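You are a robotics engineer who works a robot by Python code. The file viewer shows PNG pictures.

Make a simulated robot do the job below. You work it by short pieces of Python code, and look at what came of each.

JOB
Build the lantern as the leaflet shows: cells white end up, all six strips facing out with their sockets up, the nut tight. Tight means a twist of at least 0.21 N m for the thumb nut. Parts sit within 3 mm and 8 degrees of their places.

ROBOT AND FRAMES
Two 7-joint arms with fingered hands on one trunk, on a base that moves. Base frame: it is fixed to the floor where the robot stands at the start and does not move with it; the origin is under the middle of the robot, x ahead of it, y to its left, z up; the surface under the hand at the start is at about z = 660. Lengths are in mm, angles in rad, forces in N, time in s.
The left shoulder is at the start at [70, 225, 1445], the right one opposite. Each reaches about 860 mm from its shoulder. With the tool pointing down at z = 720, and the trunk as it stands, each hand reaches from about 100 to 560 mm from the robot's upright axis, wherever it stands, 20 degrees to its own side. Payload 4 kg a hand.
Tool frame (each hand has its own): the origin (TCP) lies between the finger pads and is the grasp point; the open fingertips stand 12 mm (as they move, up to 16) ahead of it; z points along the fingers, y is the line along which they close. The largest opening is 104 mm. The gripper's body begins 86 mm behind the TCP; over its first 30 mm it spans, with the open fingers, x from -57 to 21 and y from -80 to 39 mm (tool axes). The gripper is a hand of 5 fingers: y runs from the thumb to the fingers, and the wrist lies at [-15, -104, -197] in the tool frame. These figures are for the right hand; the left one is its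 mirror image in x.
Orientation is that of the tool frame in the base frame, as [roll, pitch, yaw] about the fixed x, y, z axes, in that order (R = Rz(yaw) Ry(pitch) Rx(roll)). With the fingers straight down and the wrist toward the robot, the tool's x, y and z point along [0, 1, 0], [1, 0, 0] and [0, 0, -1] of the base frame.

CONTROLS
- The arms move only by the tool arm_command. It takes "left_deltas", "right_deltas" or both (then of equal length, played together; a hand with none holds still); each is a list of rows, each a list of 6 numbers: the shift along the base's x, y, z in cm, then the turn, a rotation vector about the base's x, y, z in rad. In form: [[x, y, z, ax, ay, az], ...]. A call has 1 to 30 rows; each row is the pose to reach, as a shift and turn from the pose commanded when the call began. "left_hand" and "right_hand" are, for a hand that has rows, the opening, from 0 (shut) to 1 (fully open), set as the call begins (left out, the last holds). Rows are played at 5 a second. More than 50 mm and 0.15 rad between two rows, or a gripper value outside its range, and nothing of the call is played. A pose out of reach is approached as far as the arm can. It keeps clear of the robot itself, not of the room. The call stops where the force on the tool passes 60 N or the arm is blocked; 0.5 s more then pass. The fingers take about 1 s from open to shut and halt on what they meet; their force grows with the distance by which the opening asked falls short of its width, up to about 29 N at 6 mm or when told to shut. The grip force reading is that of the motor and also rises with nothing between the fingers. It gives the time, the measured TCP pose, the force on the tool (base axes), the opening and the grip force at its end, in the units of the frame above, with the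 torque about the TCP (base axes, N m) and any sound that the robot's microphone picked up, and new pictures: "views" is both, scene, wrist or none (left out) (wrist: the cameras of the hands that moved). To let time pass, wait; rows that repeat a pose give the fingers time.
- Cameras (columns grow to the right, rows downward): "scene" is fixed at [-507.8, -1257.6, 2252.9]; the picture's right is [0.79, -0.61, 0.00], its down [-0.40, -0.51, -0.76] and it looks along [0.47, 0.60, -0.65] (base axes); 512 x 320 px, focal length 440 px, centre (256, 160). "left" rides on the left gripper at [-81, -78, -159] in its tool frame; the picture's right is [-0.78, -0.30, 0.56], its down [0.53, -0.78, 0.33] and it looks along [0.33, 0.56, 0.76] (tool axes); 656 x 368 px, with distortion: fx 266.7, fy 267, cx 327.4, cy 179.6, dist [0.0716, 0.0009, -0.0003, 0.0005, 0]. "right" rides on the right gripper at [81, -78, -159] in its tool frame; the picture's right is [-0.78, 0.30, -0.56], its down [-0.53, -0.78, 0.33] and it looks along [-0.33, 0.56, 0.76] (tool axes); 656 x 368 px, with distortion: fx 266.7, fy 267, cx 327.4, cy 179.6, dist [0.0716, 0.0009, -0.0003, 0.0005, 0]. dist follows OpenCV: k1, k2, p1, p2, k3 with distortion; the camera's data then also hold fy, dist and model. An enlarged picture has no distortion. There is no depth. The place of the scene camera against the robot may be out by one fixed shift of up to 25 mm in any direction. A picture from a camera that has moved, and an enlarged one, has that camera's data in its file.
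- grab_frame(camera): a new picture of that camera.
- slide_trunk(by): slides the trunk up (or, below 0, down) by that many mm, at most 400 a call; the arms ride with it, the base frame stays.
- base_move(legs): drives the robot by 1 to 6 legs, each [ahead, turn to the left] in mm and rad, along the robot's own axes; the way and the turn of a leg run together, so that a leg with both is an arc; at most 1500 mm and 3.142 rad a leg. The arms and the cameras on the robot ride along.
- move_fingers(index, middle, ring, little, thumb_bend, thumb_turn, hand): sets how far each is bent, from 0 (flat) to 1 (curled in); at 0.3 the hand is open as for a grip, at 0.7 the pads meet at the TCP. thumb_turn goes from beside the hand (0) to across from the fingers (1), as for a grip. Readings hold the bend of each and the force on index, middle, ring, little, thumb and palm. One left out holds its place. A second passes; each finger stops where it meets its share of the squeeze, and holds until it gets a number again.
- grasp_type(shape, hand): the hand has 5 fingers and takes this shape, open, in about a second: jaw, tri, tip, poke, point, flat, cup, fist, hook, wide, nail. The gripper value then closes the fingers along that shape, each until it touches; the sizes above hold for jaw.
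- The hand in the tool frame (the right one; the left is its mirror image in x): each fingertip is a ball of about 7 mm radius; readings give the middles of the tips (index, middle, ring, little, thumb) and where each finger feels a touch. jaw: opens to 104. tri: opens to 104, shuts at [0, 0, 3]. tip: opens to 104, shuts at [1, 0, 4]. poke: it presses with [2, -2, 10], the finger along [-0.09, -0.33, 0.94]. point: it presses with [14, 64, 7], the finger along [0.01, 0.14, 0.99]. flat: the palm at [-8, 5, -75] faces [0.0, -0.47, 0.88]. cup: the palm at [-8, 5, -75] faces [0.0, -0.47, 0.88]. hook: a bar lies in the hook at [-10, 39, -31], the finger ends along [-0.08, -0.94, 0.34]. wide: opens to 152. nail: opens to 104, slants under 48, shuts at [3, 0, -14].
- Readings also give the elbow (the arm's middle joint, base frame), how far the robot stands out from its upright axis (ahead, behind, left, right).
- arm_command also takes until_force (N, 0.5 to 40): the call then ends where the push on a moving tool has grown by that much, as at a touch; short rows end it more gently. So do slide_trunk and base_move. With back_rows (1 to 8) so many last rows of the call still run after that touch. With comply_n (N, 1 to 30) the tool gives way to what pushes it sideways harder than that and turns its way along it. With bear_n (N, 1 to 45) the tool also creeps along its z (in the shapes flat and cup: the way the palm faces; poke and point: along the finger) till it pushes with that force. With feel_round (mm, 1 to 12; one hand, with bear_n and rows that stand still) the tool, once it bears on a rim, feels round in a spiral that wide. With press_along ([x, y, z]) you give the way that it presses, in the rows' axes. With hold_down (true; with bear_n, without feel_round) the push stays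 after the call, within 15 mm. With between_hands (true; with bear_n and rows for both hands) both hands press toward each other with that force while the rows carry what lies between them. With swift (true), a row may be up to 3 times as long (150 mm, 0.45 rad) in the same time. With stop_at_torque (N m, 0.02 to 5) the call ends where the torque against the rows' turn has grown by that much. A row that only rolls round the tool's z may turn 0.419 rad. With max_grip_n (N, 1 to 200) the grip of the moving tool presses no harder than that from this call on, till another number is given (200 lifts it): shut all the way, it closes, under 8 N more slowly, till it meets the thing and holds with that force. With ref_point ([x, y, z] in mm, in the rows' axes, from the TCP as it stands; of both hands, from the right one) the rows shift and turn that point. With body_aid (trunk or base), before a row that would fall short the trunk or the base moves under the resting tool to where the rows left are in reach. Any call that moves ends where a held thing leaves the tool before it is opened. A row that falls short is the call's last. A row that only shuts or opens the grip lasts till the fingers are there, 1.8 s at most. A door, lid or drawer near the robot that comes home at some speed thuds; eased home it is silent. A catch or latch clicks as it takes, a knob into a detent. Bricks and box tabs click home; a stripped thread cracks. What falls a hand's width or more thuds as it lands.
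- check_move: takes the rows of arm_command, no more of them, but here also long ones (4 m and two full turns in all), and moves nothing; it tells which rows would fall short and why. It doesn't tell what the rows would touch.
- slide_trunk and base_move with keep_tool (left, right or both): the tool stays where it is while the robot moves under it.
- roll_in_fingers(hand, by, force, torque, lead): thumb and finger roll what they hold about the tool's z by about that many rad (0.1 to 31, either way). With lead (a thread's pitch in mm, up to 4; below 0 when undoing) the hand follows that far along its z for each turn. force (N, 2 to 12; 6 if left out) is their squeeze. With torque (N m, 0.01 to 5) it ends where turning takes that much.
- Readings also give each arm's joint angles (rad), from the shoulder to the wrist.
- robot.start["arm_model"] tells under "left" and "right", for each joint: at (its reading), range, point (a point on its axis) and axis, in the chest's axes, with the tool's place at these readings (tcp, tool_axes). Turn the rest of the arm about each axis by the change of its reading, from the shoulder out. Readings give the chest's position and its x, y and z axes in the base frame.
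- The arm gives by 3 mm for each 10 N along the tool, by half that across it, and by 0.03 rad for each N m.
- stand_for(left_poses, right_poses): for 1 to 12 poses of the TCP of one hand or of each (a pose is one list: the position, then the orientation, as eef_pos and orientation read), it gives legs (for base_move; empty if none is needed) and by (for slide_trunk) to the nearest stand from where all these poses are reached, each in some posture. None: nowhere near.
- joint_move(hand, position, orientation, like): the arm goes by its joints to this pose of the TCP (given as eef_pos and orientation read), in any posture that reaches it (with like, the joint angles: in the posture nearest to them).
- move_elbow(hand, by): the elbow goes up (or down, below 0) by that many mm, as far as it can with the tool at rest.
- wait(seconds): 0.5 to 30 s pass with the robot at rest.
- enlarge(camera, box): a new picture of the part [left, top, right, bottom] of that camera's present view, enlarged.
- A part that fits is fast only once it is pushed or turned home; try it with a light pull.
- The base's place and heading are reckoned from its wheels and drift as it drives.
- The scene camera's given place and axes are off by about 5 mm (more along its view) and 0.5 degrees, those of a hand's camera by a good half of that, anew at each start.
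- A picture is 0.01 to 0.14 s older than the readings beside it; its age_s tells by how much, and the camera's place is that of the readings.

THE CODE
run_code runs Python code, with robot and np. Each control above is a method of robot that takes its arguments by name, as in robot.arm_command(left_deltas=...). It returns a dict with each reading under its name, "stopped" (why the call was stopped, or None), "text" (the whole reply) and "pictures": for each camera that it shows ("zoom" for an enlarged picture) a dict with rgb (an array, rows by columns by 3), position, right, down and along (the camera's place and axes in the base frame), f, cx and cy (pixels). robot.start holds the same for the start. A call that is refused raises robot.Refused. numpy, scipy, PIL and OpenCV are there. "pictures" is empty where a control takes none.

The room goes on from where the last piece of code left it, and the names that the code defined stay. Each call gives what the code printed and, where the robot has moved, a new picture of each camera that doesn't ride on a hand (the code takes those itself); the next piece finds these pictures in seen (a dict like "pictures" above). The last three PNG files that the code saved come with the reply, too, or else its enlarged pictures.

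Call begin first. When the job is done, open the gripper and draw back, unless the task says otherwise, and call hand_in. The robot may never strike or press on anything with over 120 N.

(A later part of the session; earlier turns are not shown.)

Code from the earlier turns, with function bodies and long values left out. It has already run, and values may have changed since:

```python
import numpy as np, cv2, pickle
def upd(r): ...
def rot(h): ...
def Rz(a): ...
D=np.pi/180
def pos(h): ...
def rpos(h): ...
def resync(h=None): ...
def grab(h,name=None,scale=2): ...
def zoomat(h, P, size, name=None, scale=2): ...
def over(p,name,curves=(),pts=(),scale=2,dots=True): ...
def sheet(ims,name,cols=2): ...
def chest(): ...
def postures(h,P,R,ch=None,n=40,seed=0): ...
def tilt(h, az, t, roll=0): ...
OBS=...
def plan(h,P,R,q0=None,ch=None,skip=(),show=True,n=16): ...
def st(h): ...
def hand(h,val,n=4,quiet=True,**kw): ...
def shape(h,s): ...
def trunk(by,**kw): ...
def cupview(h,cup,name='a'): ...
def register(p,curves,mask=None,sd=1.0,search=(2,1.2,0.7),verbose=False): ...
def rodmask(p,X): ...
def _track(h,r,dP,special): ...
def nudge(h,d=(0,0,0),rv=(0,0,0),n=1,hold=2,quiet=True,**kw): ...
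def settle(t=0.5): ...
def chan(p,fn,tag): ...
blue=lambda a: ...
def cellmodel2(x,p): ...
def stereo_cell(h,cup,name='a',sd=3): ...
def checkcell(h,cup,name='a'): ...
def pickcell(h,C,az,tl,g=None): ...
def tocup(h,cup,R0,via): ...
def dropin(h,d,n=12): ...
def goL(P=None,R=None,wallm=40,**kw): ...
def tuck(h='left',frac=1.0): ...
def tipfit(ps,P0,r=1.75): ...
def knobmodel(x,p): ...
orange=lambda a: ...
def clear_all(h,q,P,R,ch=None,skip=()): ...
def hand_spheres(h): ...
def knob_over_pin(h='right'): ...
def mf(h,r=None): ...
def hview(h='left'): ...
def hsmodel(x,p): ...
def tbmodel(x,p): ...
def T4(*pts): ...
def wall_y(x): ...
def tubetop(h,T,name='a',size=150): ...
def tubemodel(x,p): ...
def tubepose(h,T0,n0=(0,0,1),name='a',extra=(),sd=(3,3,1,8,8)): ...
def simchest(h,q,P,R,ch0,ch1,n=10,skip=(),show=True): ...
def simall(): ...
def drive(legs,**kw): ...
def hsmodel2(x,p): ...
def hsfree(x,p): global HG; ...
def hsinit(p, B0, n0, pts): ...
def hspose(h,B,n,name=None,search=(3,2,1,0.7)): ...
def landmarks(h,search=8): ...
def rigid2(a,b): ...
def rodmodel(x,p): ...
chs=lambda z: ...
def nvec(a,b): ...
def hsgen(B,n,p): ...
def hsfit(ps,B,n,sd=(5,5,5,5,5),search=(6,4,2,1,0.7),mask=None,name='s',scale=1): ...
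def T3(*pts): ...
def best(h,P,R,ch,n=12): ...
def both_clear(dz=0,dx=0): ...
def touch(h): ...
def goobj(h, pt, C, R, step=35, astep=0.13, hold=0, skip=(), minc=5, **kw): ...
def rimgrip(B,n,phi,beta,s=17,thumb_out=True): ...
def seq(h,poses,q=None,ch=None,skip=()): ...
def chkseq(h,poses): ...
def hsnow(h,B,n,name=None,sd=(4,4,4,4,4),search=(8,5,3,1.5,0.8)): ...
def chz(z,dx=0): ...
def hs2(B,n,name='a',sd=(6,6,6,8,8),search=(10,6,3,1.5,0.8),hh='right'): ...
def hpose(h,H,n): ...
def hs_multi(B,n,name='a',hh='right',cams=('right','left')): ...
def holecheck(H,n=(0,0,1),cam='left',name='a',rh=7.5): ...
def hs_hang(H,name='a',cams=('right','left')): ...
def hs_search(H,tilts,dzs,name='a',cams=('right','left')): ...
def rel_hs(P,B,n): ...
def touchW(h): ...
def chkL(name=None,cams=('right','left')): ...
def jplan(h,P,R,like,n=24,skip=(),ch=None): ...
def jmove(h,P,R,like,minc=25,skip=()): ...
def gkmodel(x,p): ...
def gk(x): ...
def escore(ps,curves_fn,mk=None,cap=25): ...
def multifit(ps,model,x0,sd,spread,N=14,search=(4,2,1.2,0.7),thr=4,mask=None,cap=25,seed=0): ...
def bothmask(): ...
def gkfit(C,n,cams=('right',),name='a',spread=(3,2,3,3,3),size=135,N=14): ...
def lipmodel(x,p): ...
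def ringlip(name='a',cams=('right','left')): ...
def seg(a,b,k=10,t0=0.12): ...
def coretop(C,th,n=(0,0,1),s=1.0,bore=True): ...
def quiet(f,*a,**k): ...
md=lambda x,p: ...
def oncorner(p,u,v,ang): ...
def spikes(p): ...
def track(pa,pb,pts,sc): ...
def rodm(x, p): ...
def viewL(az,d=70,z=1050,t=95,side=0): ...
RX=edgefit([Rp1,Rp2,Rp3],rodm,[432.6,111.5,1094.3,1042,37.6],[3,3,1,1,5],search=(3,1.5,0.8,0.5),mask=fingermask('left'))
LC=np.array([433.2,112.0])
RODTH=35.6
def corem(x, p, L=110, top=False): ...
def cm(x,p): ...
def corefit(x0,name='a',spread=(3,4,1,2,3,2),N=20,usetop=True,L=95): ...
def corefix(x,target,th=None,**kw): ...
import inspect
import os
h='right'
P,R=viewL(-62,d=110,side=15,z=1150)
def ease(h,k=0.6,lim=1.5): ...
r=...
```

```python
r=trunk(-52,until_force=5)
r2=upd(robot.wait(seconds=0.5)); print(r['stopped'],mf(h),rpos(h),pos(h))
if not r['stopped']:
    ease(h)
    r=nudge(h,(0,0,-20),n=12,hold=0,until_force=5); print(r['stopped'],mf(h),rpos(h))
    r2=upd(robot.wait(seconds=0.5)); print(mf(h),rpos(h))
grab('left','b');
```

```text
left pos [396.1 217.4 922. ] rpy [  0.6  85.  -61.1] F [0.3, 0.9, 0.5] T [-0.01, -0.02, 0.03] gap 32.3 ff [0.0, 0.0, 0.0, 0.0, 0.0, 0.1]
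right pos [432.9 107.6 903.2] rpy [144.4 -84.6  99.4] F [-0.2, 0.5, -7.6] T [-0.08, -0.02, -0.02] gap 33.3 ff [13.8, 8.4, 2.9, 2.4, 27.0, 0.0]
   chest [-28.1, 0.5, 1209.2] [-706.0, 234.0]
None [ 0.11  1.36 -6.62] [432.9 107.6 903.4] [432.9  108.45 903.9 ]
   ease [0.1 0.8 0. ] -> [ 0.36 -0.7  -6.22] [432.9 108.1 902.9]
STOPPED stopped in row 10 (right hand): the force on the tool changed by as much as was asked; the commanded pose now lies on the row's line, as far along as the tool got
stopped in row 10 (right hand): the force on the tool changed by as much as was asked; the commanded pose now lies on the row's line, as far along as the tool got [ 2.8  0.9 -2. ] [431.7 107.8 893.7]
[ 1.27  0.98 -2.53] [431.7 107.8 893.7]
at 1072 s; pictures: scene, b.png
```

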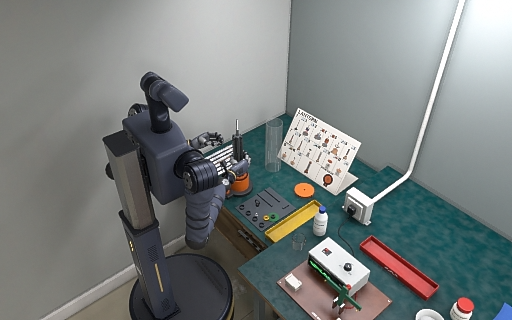

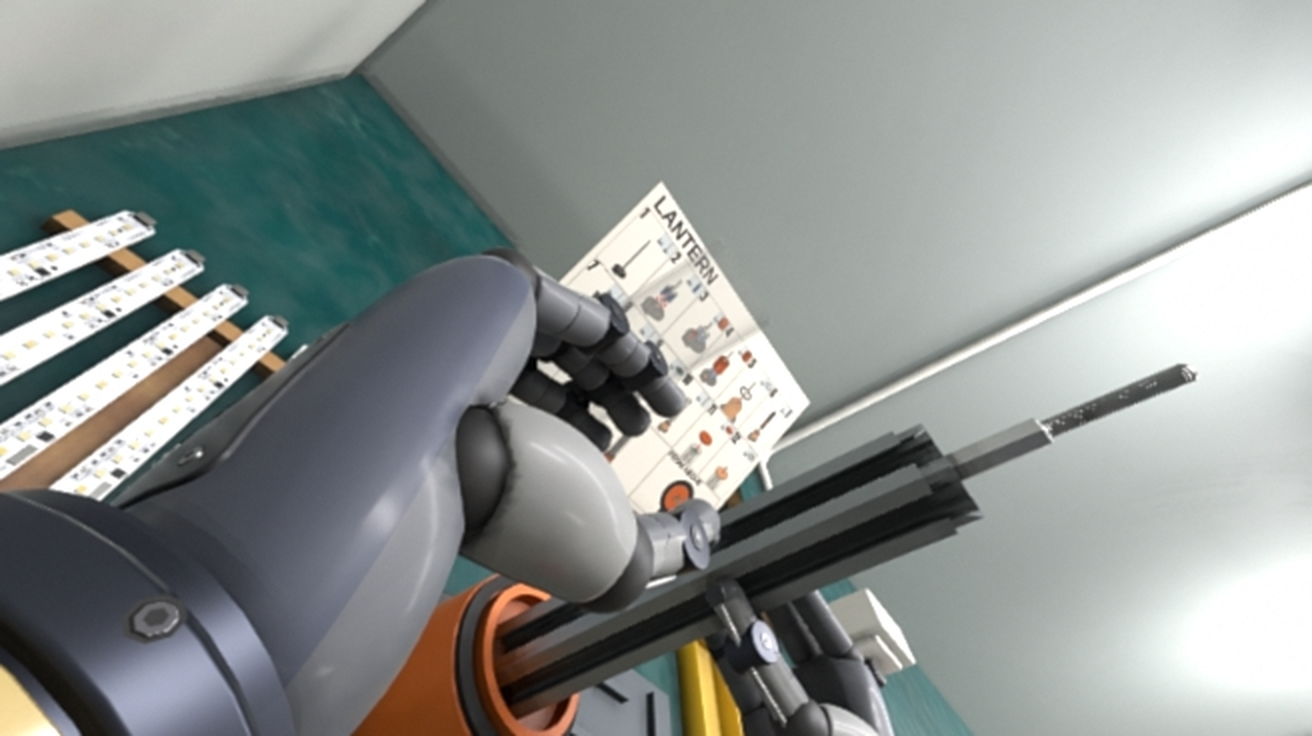

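```python
r=nudge(h,(0.8,0.5,-1),n=1,hold=2); print(mf(h),rpos(h))
r=hand(h,0.5,4); print(mf(h),r['right_gripper_opening'] if 'right_gripper_opening' in r else '')
r=hand(h,0.95,5); print(mf(h)); resync(h)
zt=rot(h)[:,2]; print(zt)
print(robot.check_move(right_deltas=[[*(-zt*7),0,0,0]])['text'][:300])
grab('left','b'); grab('right','c');
```

```text
[ 0.33  0.38 -3.1 ] [432.  107.8 893.9]
[ 0.01 -0.34 -0.32] 
[ 0.    0.15 -0.25]
[ 0.44  0.89 -0.07]
every row is in reach
right fingertips at the last pose, as now bent (base frame): [[454.0, 25.0, 906.0], [454.0, 25.0, 889.0], [454.0, 20.0, 873.0], [444.0, 2.0, 859.0], [352.0, 74.0, 894.0]]
at 1077 s; pictures: scene, b.png, c.png
```

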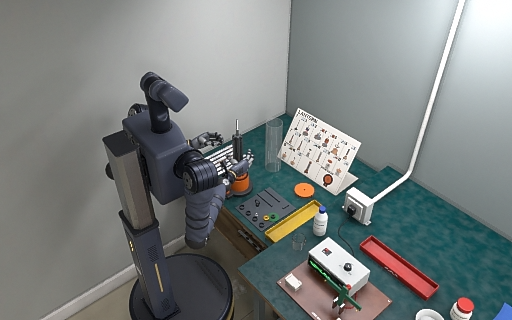

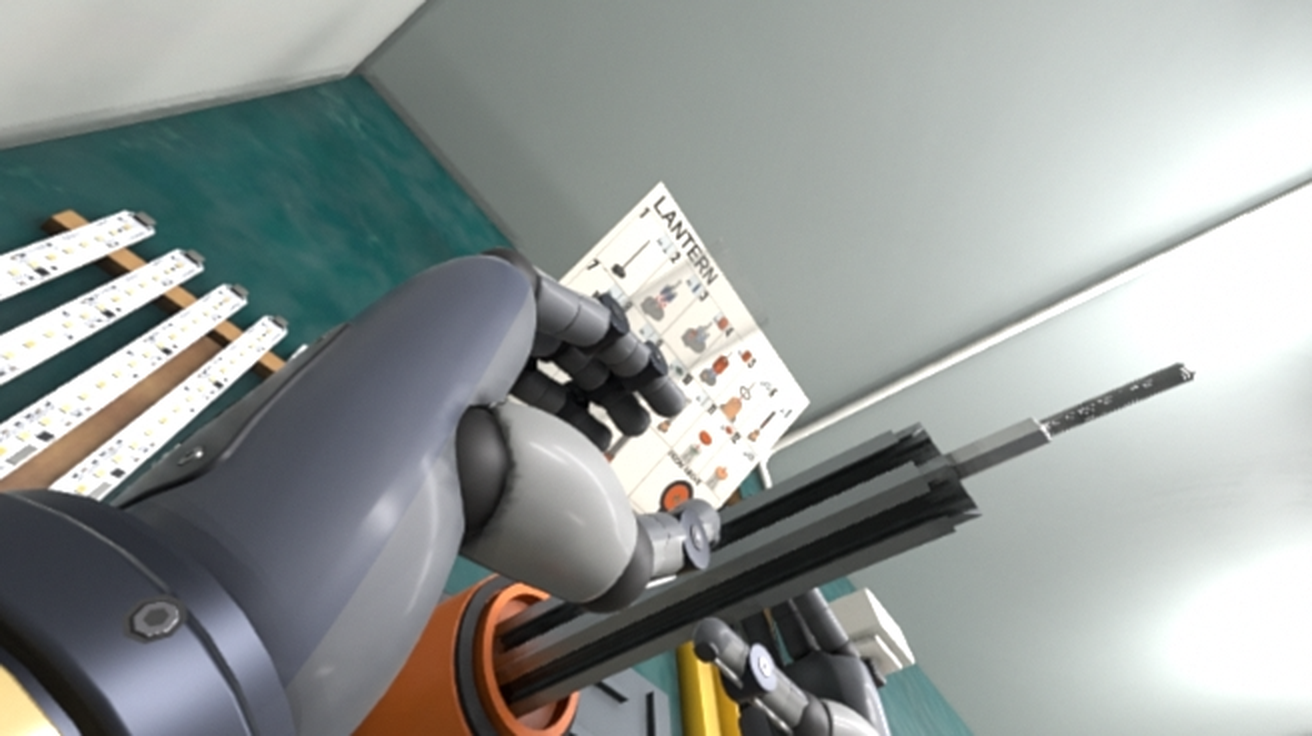

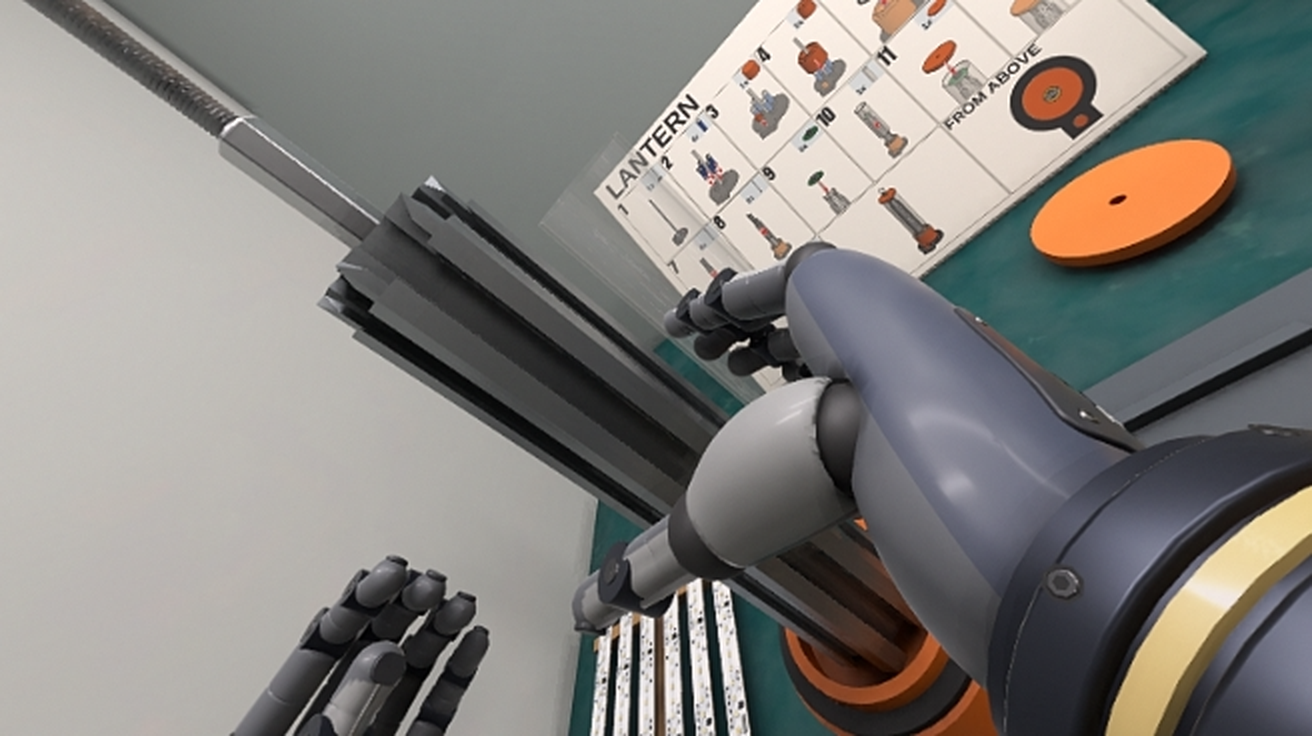

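```python
r=nudge(h,-zt*85,n=4,hold=2); print(mf(h))
print(OBS)
pl=zoomat('left',np.r_[LC,765],130); pr=zoomat('right',np.r_[LC,765],130)
x=np.r_[LC,754,0,0,RODTH,27.05,5.95]
sheet([over(q,None,corem(x,q,L=60),scale=1.4) for q in (pl,pr)],'a')
pl=zoomat('left',np.r_[LC,1010],130); pr=zoomat('right',np.r_[LC,1010],130)
sheet([over(q,None,corem(x,q,L=60,top=True)+rodm(RX,q),scale=1.4) for q in (pl,pr)],'b')
```

```text
[-0.05 -0.31  0.27]
{'rod': (np.float64(433.2), np.float64(112.0), 8, 660, 1096), 'tube': (np.float64(675.5), np.float64(131.5), 45, 660, 962), 'bottle': (510, -412, 40, 660, 900), 'glass': (335, -400, 40, 660, 830), 'base': (np.float64(432.3), np.float64(110.7), 70, 660, 683), 'cells': (np.float64(432.3), np.float64(110.7), 50, 660, 766)}
at 1079 s; pictures: scene, a.png, b.png
```

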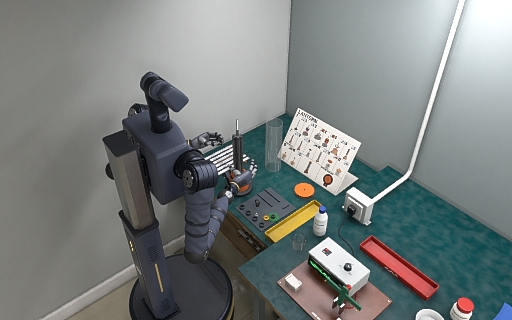

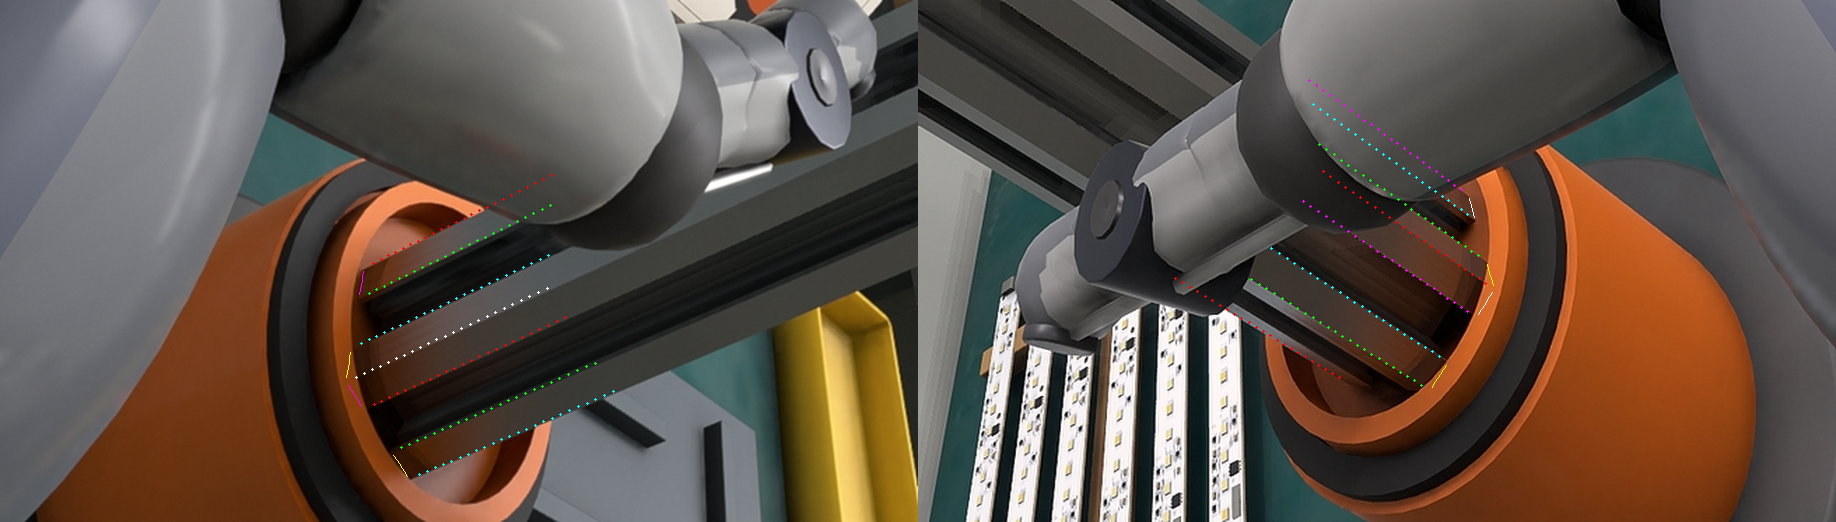

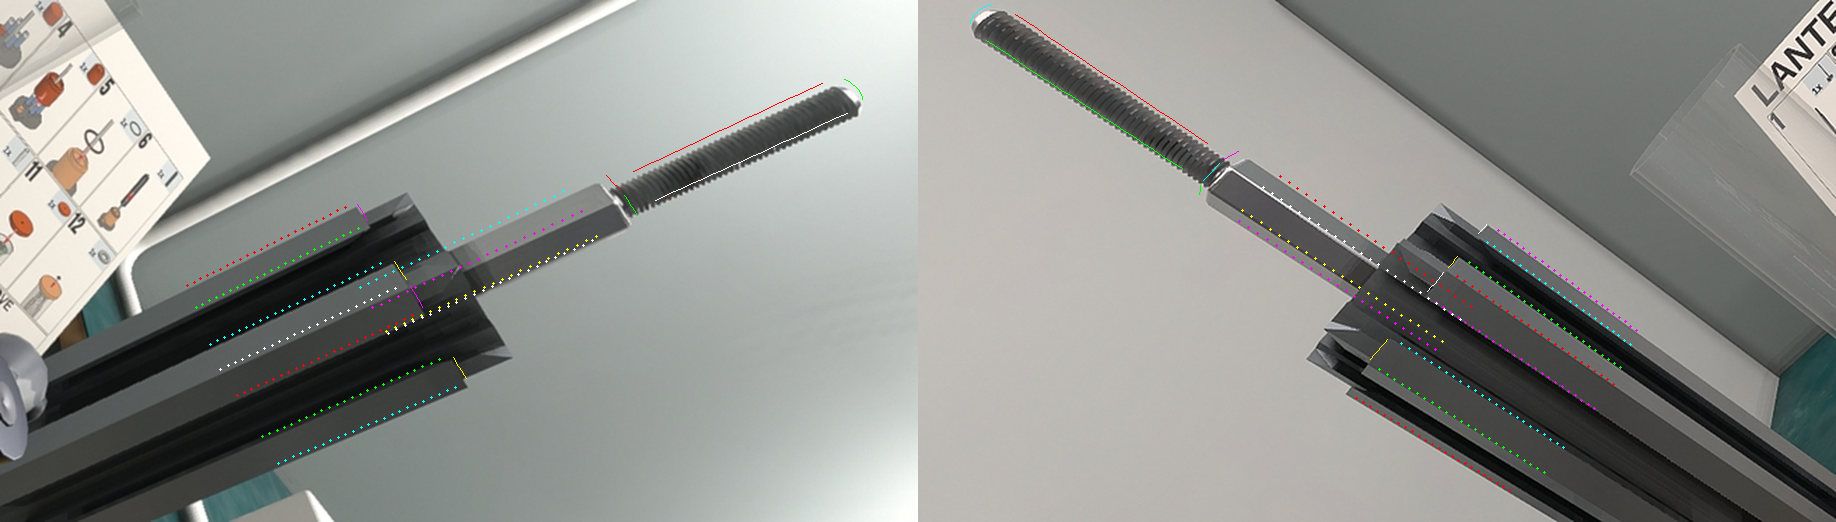

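```python
def lantm(x,p):
    # x: X,Y,zcoretop,theta
    c=np.r_[x[0],x[1],x[2]-250,0,0,x[3],27.03,5.95]
    return corem(c,p,L=70,top=True)+rodm(np.r_[x[0],x[1],1094.5,1043.5,x[3]],p)[:3]
X=multifit([pl,pr],lantm,[432.2,111.7,1004,35.6],[4,4,3,3],[1,1,1,1],N=8,search=(2.5,1.5,0.8,0.5),thr=5)
print(np.round(X,2))
sheet([over(q,None,lantm(X,q),scale=1.4) for q in (pl,pr)],'b')
print(sorted(os.listdir('pics'))[-5:], len(os.listdir('pics')))
p=zoomat('right',np.array([790,110,780.]),200,'a')
```

```text
scores [11539, 11539, 11535, 11529, 11528, 11522]
   edgefit [ 432.38  111.8  1003.77   35.96] inl [24, 24, 24, 2, 1, 24, 24, 24, 24, 0, 0, 3, 0, 0, 24, 24, 24, 24, 6, 4, 24, 24, 24, 24, 6, 5, 12, 10, 0]
[ 432.38  111.8  1003.77   35.96]
['992_scene.png', '993_zoom.json', '993_zoom.png', '994_zoom.json', '994_zoom.png'] 1320
at 1079 s; pictures: b.png, a.png
```

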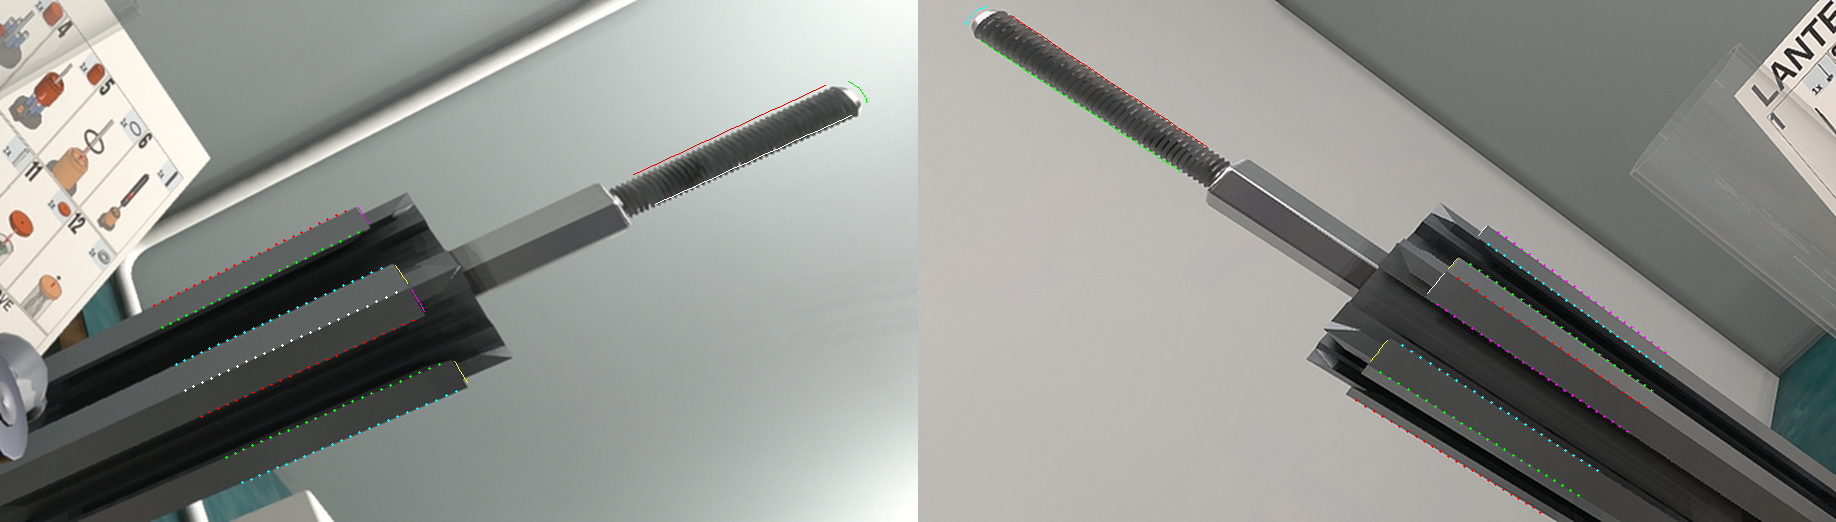

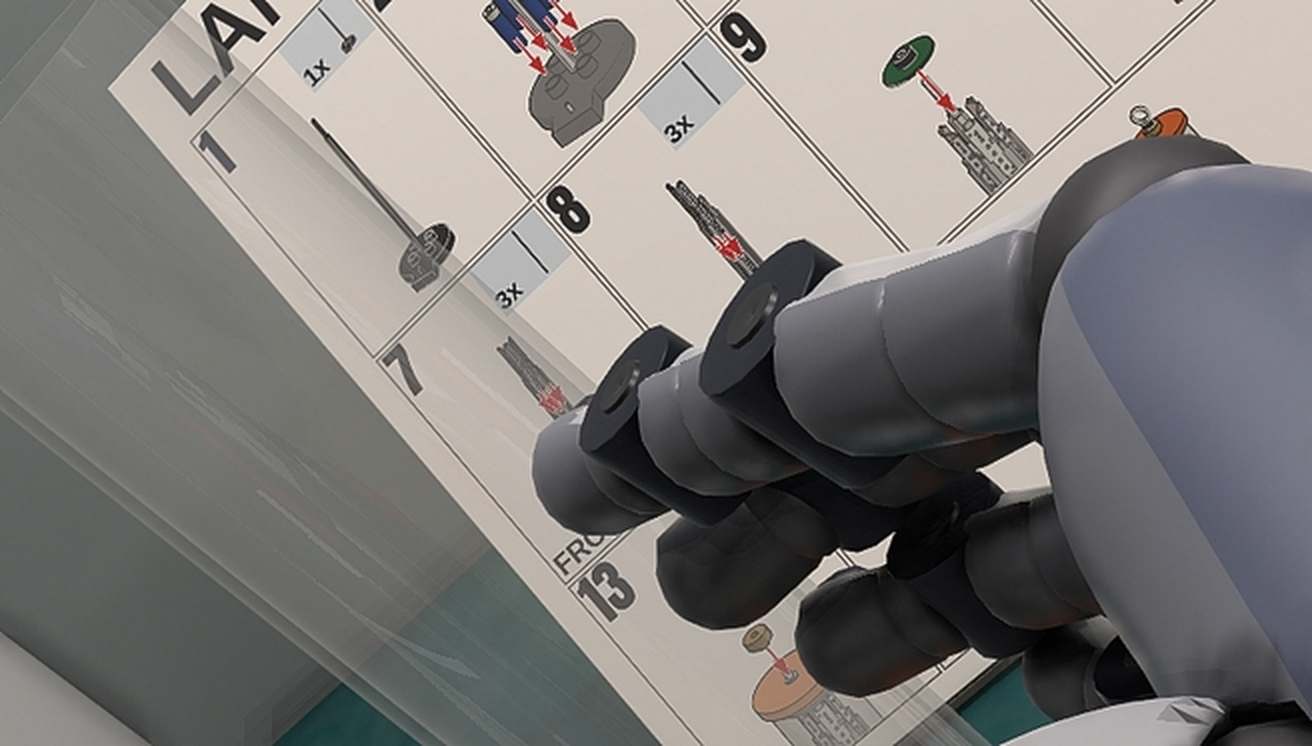

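```python
LC=np.array([432.3,111.8]); RODTH=35.9; RX0=LC.copy(); RX=np.r_[LC,1094.5,1043.5,RODTH]; CREF=np.r_[LC,RODTH]
OBS['rod']=(LC[0],LC[1],8,660,1096); OBS['core']=(LC[0],LC[1],28,660,1005)
import re,glob
src={}
for f in sorted(glob.glob('lib*.py'),key=lambda s:int(re.findall(r'\d+',s)[0])):
    t=open(f).read()
    for m in re.finditer(r'^def (\w+)\(.*?(?=^\S|\Z)',t,re.S|re.M): pass
    parts=re.split(r'(?m)^(?=\S)',t)
    for p_ in parts:
        m=re.match(r'def (\w+)\(',p_)
        if m: src[m.group(1)]=p_
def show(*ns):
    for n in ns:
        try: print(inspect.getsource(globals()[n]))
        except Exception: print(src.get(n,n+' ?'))
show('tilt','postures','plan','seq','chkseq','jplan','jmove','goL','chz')
am=robot.start['arm_model']['left']; print([np.round(j['range'],2).tolist() for j in am['joints']] if 'joints' in am else am)
```

```text
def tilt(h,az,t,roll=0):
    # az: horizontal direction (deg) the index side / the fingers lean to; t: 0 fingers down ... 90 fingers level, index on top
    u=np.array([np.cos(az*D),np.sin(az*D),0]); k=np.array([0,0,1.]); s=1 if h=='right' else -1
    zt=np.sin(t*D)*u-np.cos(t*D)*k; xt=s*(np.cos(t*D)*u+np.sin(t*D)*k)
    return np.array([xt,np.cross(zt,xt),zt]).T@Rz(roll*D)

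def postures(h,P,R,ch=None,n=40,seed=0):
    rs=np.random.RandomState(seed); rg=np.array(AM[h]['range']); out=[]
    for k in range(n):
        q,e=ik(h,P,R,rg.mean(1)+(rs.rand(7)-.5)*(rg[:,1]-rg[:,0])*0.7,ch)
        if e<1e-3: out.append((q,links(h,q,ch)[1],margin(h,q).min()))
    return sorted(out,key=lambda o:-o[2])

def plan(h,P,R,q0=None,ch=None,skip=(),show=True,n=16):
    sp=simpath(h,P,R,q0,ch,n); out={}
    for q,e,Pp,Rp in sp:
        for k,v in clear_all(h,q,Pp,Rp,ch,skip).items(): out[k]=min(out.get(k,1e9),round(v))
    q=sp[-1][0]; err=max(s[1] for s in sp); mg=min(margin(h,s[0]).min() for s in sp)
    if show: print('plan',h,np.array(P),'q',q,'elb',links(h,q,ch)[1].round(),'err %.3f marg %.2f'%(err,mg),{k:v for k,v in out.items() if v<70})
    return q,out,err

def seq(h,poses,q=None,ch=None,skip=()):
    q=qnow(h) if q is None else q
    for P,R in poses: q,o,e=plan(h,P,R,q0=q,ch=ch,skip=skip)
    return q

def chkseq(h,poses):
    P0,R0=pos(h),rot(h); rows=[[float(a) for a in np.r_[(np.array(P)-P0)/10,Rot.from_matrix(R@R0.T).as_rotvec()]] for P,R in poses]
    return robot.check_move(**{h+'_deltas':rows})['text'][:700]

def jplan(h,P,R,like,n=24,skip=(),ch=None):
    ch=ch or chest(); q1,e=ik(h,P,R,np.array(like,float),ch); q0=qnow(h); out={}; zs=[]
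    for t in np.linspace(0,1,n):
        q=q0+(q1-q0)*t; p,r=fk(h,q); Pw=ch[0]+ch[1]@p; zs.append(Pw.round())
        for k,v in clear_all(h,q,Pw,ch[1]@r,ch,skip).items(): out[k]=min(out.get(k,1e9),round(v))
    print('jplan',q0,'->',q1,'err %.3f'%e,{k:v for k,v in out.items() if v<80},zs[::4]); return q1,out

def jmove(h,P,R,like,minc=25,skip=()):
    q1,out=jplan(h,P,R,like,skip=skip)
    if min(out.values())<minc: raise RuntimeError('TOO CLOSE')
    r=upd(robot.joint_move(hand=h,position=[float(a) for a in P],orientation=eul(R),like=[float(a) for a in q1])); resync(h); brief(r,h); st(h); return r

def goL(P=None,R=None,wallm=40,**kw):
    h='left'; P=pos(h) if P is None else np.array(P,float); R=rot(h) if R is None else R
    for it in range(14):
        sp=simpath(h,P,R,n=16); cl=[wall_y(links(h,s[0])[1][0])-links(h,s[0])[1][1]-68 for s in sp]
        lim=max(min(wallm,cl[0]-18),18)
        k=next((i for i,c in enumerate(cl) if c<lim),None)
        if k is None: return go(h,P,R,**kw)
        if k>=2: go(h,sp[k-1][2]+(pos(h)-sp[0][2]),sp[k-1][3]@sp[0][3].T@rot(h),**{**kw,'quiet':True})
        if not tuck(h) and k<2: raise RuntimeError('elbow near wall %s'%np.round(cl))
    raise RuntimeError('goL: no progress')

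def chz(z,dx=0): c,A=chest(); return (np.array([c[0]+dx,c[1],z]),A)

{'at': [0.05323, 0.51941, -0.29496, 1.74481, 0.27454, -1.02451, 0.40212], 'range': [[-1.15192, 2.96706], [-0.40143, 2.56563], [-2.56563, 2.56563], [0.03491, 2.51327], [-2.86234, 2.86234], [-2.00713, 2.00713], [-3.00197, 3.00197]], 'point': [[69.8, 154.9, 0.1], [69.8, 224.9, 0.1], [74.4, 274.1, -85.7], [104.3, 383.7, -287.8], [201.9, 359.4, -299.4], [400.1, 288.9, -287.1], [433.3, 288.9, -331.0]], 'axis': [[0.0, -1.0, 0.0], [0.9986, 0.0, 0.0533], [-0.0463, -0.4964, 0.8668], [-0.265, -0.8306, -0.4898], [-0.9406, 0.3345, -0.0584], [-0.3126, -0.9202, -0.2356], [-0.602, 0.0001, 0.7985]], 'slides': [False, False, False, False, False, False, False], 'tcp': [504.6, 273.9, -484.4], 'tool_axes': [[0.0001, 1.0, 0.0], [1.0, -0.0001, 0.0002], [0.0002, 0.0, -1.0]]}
at 1079 s; pictures: none, as the robot has not moved
```

```python
def best(h,P,R,ch,n=14):
    ps=postures(h,P,R,ch,n=n); ok=[]
    for q,el,mg in ps:
        cl=clear_all(h,q,P,R,ch,('rod','core','cells','tube'))
        ok.append((min(cl.values()),mg,el,q,min(cl,key=cl.get)))
    ok=[o for o in ok if o[0]>10]
    return max(ok,key=lambda o:o[1]) if ok else None
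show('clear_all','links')
for bx in (60,-30):
  ch=(np.array([bx,0,1443.]),np.eye(3))
  for sl in (275.9,335.9,35.9,95.9,155.9,215.9):
    s=''
    for t in (-45,-20,0,20,45,70,90):
        P=np.r_[LC+19.3*np.array([np.cos(sl*D),np.sin(sl*D)]),1285]
        b=best('left',P,tilt('left',sl+180,t),ch,n=8)
        s+=' t%d:%s'%(t,'--' if b is None else '%.2f(%d,%d,%d)'%(b[1],*b[2]))
    print(bx,sl,s)
```

```text
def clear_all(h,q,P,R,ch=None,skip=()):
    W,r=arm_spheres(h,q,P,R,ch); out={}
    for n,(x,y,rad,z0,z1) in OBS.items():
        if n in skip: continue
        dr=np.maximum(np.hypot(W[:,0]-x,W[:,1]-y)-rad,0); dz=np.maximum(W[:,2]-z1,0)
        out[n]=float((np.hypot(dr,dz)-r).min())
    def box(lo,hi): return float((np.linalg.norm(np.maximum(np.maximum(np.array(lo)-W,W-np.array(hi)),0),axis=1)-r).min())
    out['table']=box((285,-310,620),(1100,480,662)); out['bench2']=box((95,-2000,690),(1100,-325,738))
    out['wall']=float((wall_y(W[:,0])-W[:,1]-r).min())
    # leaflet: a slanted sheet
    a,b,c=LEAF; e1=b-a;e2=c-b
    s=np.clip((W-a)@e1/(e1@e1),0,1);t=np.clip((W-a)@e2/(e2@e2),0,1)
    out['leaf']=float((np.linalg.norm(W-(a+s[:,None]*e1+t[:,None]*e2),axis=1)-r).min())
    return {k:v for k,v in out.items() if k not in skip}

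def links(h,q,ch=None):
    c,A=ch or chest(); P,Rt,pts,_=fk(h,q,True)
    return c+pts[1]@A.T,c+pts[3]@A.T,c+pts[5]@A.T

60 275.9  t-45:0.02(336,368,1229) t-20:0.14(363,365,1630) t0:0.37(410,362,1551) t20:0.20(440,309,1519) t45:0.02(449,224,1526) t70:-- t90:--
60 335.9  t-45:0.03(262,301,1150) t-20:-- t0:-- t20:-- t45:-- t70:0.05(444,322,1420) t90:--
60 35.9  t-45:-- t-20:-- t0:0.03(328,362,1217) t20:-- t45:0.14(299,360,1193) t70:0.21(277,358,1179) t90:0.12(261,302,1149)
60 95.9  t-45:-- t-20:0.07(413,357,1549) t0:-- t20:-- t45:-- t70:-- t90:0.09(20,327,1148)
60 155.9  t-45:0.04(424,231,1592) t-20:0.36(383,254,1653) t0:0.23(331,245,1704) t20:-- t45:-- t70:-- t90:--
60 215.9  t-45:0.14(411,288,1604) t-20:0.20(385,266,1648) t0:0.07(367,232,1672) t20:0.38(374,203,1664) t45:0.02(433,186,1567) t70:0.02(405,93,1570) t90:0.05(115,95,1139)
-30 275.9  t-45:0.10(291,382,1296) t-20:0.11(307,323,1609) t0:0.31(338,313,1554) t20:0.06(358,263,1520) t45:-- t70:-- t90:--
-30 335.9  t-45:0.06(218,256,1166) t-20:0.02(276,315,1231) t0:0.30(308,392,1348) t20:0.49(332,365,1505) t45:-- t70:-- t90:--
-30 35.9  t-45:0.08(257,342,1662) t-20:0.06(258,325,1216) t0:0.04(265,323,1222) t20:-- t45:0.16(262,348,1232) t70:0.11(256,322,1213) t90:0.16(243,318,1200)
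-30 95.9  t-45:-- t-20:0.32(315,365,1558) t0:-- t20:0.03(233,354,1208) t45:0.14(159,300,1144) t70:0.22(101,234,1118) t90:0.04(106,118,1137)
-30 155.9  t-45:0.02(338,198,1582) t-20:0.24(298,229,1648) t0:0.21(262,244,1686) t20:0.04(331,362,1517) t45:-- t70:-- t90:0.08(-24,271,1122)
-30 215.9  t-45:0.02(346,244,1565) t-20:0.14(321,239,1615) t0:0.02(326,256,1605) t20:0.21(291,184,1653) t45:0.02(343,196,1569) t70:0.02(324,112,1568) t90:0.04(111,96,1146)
at 1079 s; pictures: none, as the robot has not moved
```

```python
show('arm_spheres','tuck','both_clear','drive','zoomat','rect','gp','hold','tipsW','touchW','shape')
print(both_clear(130,0))
r=trunk(130)
q,o,e=plan('left',[380,300,1000],tilt('left',0,30))
q,o,e=plan('left',[400,300,1000],tilt('left',-30,45))
q,o,e=plan('left',[440,300,950],tilt('left',-30,20))
```

```text
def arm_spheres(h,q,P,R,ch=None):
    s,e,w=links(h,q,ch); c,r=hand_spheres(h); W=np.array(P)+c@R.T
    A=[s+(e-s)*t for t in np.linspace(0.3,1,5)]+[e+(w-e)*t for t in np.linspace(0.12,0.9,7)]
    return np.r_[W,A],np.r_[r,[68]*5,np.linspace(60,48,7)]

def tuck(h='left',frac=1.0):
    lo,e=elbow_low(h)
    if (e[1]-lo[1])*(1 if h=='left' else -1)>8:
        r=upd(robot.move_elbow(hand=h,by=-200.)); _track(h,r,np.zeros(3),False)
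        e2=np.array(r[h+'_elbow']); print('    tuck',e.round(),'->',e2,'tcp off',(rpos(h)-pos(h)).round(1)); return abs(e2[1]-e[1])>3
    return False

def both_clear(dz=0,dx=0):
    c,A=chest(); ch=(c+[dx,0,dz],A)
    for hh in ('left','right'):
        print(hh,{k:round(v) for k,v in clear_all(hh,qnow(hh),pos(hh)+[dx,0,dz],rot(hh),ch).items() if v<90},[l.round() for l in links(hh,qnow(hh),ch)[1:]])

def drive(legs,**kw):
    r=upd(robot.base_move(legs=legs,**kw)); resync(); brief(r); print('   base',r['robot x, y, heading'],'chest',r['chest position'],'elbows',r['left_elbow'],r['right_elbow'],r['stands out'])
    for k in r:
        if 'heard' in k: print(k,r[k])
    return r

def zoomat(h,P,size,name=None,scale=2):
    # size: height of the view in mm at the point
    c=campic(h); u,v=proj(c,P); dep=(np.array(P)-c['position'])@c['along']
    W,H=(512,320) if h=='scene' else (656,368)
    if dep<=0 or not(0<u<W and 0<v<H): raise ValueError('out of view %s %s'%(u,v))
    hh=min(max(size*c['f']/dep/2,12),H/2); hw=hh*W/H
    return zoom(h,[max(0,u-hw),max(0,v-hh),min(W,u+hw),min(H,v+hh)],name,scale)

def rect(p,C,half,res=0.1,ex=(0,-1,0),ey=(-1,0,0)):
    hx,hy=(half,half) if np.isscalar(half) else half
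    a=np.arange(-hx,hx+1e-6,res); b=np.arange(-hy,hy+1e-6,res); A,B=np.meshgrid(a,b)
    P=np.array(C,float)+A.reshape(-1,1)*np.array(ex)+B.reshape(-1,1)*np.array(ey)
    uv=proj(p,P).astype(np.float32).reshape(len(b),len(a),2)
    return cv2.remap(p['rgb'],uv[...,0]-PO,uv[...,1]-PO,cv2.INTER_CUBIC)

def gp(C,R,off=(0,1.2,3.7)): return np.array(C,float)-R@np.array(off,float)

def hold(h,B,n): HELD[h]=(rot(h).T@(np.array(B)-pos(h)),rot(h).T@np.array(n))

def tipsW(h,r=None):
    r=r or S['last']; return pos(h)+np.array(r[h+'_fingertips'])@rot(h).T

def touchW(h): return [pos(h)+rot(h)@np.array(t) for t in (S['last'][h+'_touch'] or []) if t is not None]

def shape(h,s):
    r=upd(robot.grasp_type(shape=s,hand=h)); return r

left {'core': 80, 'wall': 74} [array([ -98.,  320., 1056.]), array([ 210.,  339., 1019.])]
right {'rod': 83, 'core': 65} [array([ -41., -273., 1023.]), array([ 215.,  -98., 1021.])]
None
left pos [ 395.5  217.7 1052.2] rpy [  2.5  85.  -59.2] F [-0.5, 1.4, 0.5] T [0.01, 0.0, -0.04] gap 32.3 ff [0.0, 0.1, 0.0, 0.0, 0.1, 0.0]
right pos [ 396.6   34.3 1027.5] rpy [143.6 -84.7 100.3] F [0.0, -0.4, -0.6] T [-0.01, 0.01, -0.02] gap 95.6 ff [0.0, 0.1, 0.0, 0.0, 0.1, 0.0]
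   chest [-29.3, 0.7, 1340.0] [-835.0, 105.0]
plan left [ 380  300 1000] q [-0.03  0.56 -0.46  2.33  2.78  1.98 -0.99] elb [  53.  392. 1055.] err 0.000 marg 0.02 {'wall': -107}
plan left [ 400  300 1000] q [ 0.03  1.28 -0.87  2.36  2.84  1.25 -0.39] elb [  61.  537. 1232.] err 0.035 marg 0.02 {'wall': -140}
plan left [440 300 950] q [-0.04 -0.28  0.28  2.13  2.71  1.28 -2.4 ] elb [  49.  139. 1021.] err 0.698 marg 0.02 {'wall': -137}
at 1081 s; pictures: scene
```

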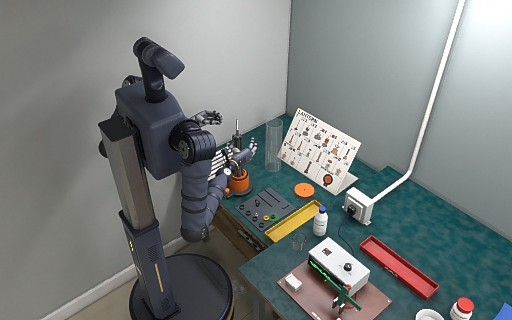

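```python
def lst(h,P,R,ch,n=30,skip=('rod','core','cells','tube'),top=5):
    ps=postures(h,P,R,ch,n=n); out=[]
    for q,el,mg in ps:
        cl=clear_all(h,q,P,R,ch,skip); k=min(cl,key=cl.get)
        if cl[k]>10 and all(np.abs(q-o).max()>0.6 for o in out):
            out.append(q); print('    ',np.round(q,2),el.round(),'m%.2f'%mg,k,round(cl[k]))
            if len(out)>=top: break
    return out
for bx,cz in ((-30,1200),(60,1200)):
    ch=(np.array([bx,0,cz]),np.eye(3)); print('pick',bx,cz); lst('left',np.array([590,320,695.]),tilt('left',0,0),ch)
for sl,bx in ((35.9,30),(95.9,-30),(155.9,-100),(215.9,-100)):
    ch=(np.array([bx,0,1443.]),np.eye(3)); P=np.r_[LC+19.3*np.array([np.cos(sl*D),np.sin(sl*D)]),1285]
    print('slot',sl,bx); lst('left',P,tilt('left',sl+180,90),ch)
```

```text
pick -30 1200
     [ 0.75  0.11 -0.39  0.67 -0.29 -1.5   1.81] [277. 254. 972.] m0.50 table 20
     [ 0.74 -0.11  0.28  0.67 -0.93 -1.37  1.62] [275. 195. 969.] m0.29 table 20
     [ 0.74 -0.11  0.29  0.67  2.2   1.36 -1.53] [275. 194. 970.] m0.29 table 20
     [ 1.28  0.21 -2.38  0.67 -1.65  1.17 -0.85] [ 348.  281. 1094.] m0.18 table 20
     [ 0.87 -0.29  0.97  0.67 -1.57 -1.15  1.54] [ 292.  147. 1001.] m0.11 table 20
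pick 60 1200
     [ 0.36 -0.04  0.02  1.26 -0.69 -1.6   1.54] [264. 214. 898.] m0.37 table 20
     [ 1.32  0.49 -2.22  1.26  1.14 -1.32  2.64] [ 416.  365. 1113.] m0.35 table 20
     [ 0.56  0.45 -0.81  1.26  0.14 -1.76  2.07] [303. 355. 950.] m0.25 table 20
     [ 0.37 -0.16  0.2   1.26  2.29  1.51 -1.7 ] [267. 178. 903.] m0.25 table 20
     [ 1.45  0.36 -2.52  1.26 -1.78  1.14 -0.44] [ 438.  331. 1146.] m0.04 table 20
slot 35.9 30
     [ 0.47  0.47 -0.22  1.53 -0.99  1.67 -2.82] [ 251.  370. 1187.] m0.19 wall 31
     [ 0.44  0.31 -0.03  1.53  2.   -1.83  0.41] [ 253.  324. 1167.] m0.18 wall 78
slot 95.9 -30
     [-0.03  0.03  0.31  2.18 -1.8   1.18 -2.49] [  49.  242. 1113.] m0.33 wall 99
     [-0.09  0.26  0.18  2.18  1.43 -0.94  0.7 ] [  32.  313. 1125.] m0.33 wall 84
     [ 0.15 -0.35  0.59  2.18  1.16 -1.61  0.51] [ 104.  123. 1135.] m0.05 wall 99
slot 155.9 -100
     [ 0.31  0.5  -0.94  2.27  2.23  1.42 -0.41] [  71.  370. 1164.] m0.24 wall 27
     [-0.09  0.05 -0.49  2.27 -1.   -0.9   2.34] [ -44.  232. 1113.] m0.24 wall 163
     [-0.16 -0.08 -0.42  2.27  2.15  0.77 -0.91] [ -64.  191. 1116.] m0.24 wall 180
slot 215.9 -100
     [ 0.39 -0.37 -0.66  1.45 -1.78 -1.96  2.71] [  98.   95. 1168.] m0.03 wall 210
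     [ 0.38 -0.38 -0.65  1.45  1.35  1.95 -0.43] [  97.   93. 1168.] m0.03 wall 211
at 1081 s; pictures: none, as the robot has not moved
```

```python
h='left'
P=np.array([520,300,950.]); R=tilt('left',0,0)
lst('left',P,R,chest(),skip=())
q1,out=jplan('left',P,R,[0.1,0.0,0.1,1.8,2.3,1.6,-1.7]); print(out)
P=np.array([540,300,1050.]); R=tilt('left',0,30)
q1,out=jplan('left',P,R,[0.1,0.0,0.1,1.8,2.3,1.6,-1.7]); print(out)
```

```text
[ 1.6   0.53 -2.25  1.47  1.29 -1.46  2.62] [ 336.  377. 1335.] m0.32 wall 27
     [ 0.47 -0.13  0.08  1.47 -0.83 -1.82  1.3 ] [ 208.  181. 1057.] m0.19 rod 28
     [ 0.49 -0.27  0.24  1.47  2.14  1.7  -1.93] [ 210.  140. 1068.] m0.13 rod 16
     [ 1.71  0.43 -2.47  1.47 -1.7   1.31 -0.49] [ 347.  349. 1367.] m0.10 wall 54
     [ 0.85  0.59 -1.06  1.47 -2.66  1.98 -0.94] [ 264.  391. 1160.] m0.03 wall 11
jplan [-0.52  0.28  0.18  2.    2.17 -0.48 -0.21] -> [ 0.47 -0.12  0.06  1.47  2.33  1.83 -1.83] err 0.000 {'rod': 29, 'core': 69, 'wall': 25} [array([ 395.,  217., 1052.]), array([ 480.,  288., 1037.]), array([ 532.,  353., 1012.]), array([555., 391., 980.]), array([556., 390., 949.]), array([540., 350., 938.])]
{'rod': 29, 'tube': 132, 'bottle': 561, 'glass': 536, 'base': 280, 'cells': 218, 'core': 69, 'table': 259, 'bench2': 534, 'wall': 25, 'leaf': 315}
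jplan [-0.52  0.28  0.18  2.    2.17 -0.48 -0.21] -> [ 0.35 -0.14  0.02  1.89  2.36  1.64 -1.7 ] err 0.000 {'rod': 70, 'wall': 54} [array([ 395.,  217., 1052.]), array([ 470.,  269., 1068.]), array([ 519.,  320., 1076.]), array([ 546.,  355., 1072.]), array([ 556.,  362., 1060.]), array([ 552.,  338., 1049.])]
{'rod': 70, 'tube': 166, 'bottle': 582, 'glass': 532, 'base': 321, 'cells': 245, 'core': 80, 'table': 310, 'bench2': 520, 'wall': 54, 'leaf': 365}
at 1081 s; pictures: none, as the robot has not moved
```

```python
r=jmove('left',P,R,[0.1,0.0,0.1,1.8,2.3,1.6,-1.7],minc=40)
shape('left','tri'); hand('left',0.4,4,max_grip_n=10)
q,o,e=plan('left',[540,320,900],tilt('left',0,10))
grab('left','a');
```

```text
jplan [-0.52  0.28  0.18  2.    2.17 -0.48 -0.21] -> [ 0.35 -0.14  0.02  1.89  2.36  1.64 -1.7 ] err 0.000 {'rod': 70, 'wall': 54} [array([ 395.,  217., 1052.]), array([ 470.,  269., 1068.]), array([ 519.,  320., 1076.]), array([ 546.,  355., 1072.]), array([ 556.,  362., 1060.]), array([ 552.,  338., 1049.])]
left pos [ 539.5  300.9 1049.4] rpy [-180.    30.  -179.9] F [-0.1, -0.1, 0.3] T [0.0, -0.03, 0.0] gap 32.3 ff [0.1, 0.0, 0.1, 0.0, 0.0, 0.0]
    left q [ 0.36  0.1  -0.16  1.9   2.55  1.8  -1.51] elbow [178.8, 254.6, 1038.4] out [584.0, 270.0, 364.0, 344.0] chest [-29.3, 0.7, 1339.8]
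plan left [540 320 900] q [ 0.39  0.09 -0.14  1.41  2.62  1.68 -1.5 ] elb [ 186.  253. 1044.] err 0.000 marg 0.21 {'rod': 48, 'core': 64}
at 1088 s; pictures: scene, a.png
```

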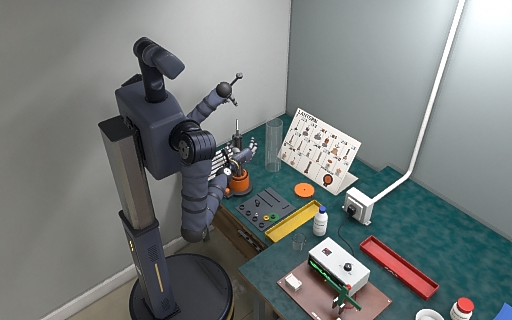

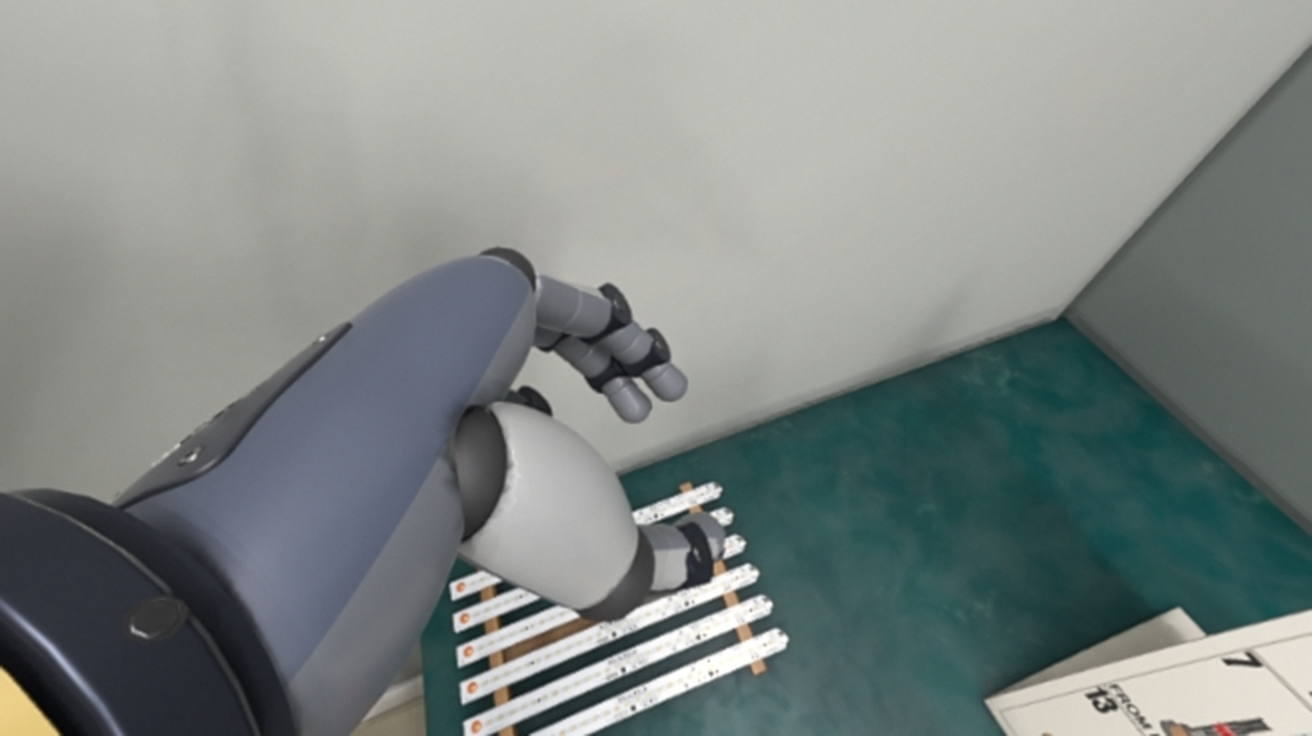

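```python
goL([530,335,900],tilt('left',0,15),minc=25)
pA=grab('left','a')
q,o,e=plan('left',[530,335,800],tilt('left',0,15))
print(robot.check_move(left_deltas=[[0,0,-10,0,0,0]])['text'][:200])
```

```text
left pos [530.3 332.9 901.1] rpy [-179.9   15.1 -180. ] F [0.2, -0.1, -0.2] T [-0.01, -0.01, 0.01] gap 40.8 ff [0.0, 0.1, 0.1, 0.1, 0.0, 0.1]
    elbow [160.2, 260.1, 1034.3] pred [ 160.  262. 1034.] q [ 0.31  0.12 -0.11  1.51  2.62  1.62 -1.46] {}
plan left [530 335 800] q [ 0.3   0.11 -0.13  1.2   2.6   1.35 -1.28] elb [ 158.  255. 1033.] err 0.000 marg 0.24 {'rod': 58, 'core': 40}
every row is in reach
left fingertips at the last pose, as now bent (base frame): [[540.0, 362.0, 799.0], [523.0, 362.0, 794.0], [492.0, 327.0, 848.0], [479.0, 326.0, 851.0], [531.0, 306.0, 798.0]]
at 1089 s; pictures: scene, a.png
```

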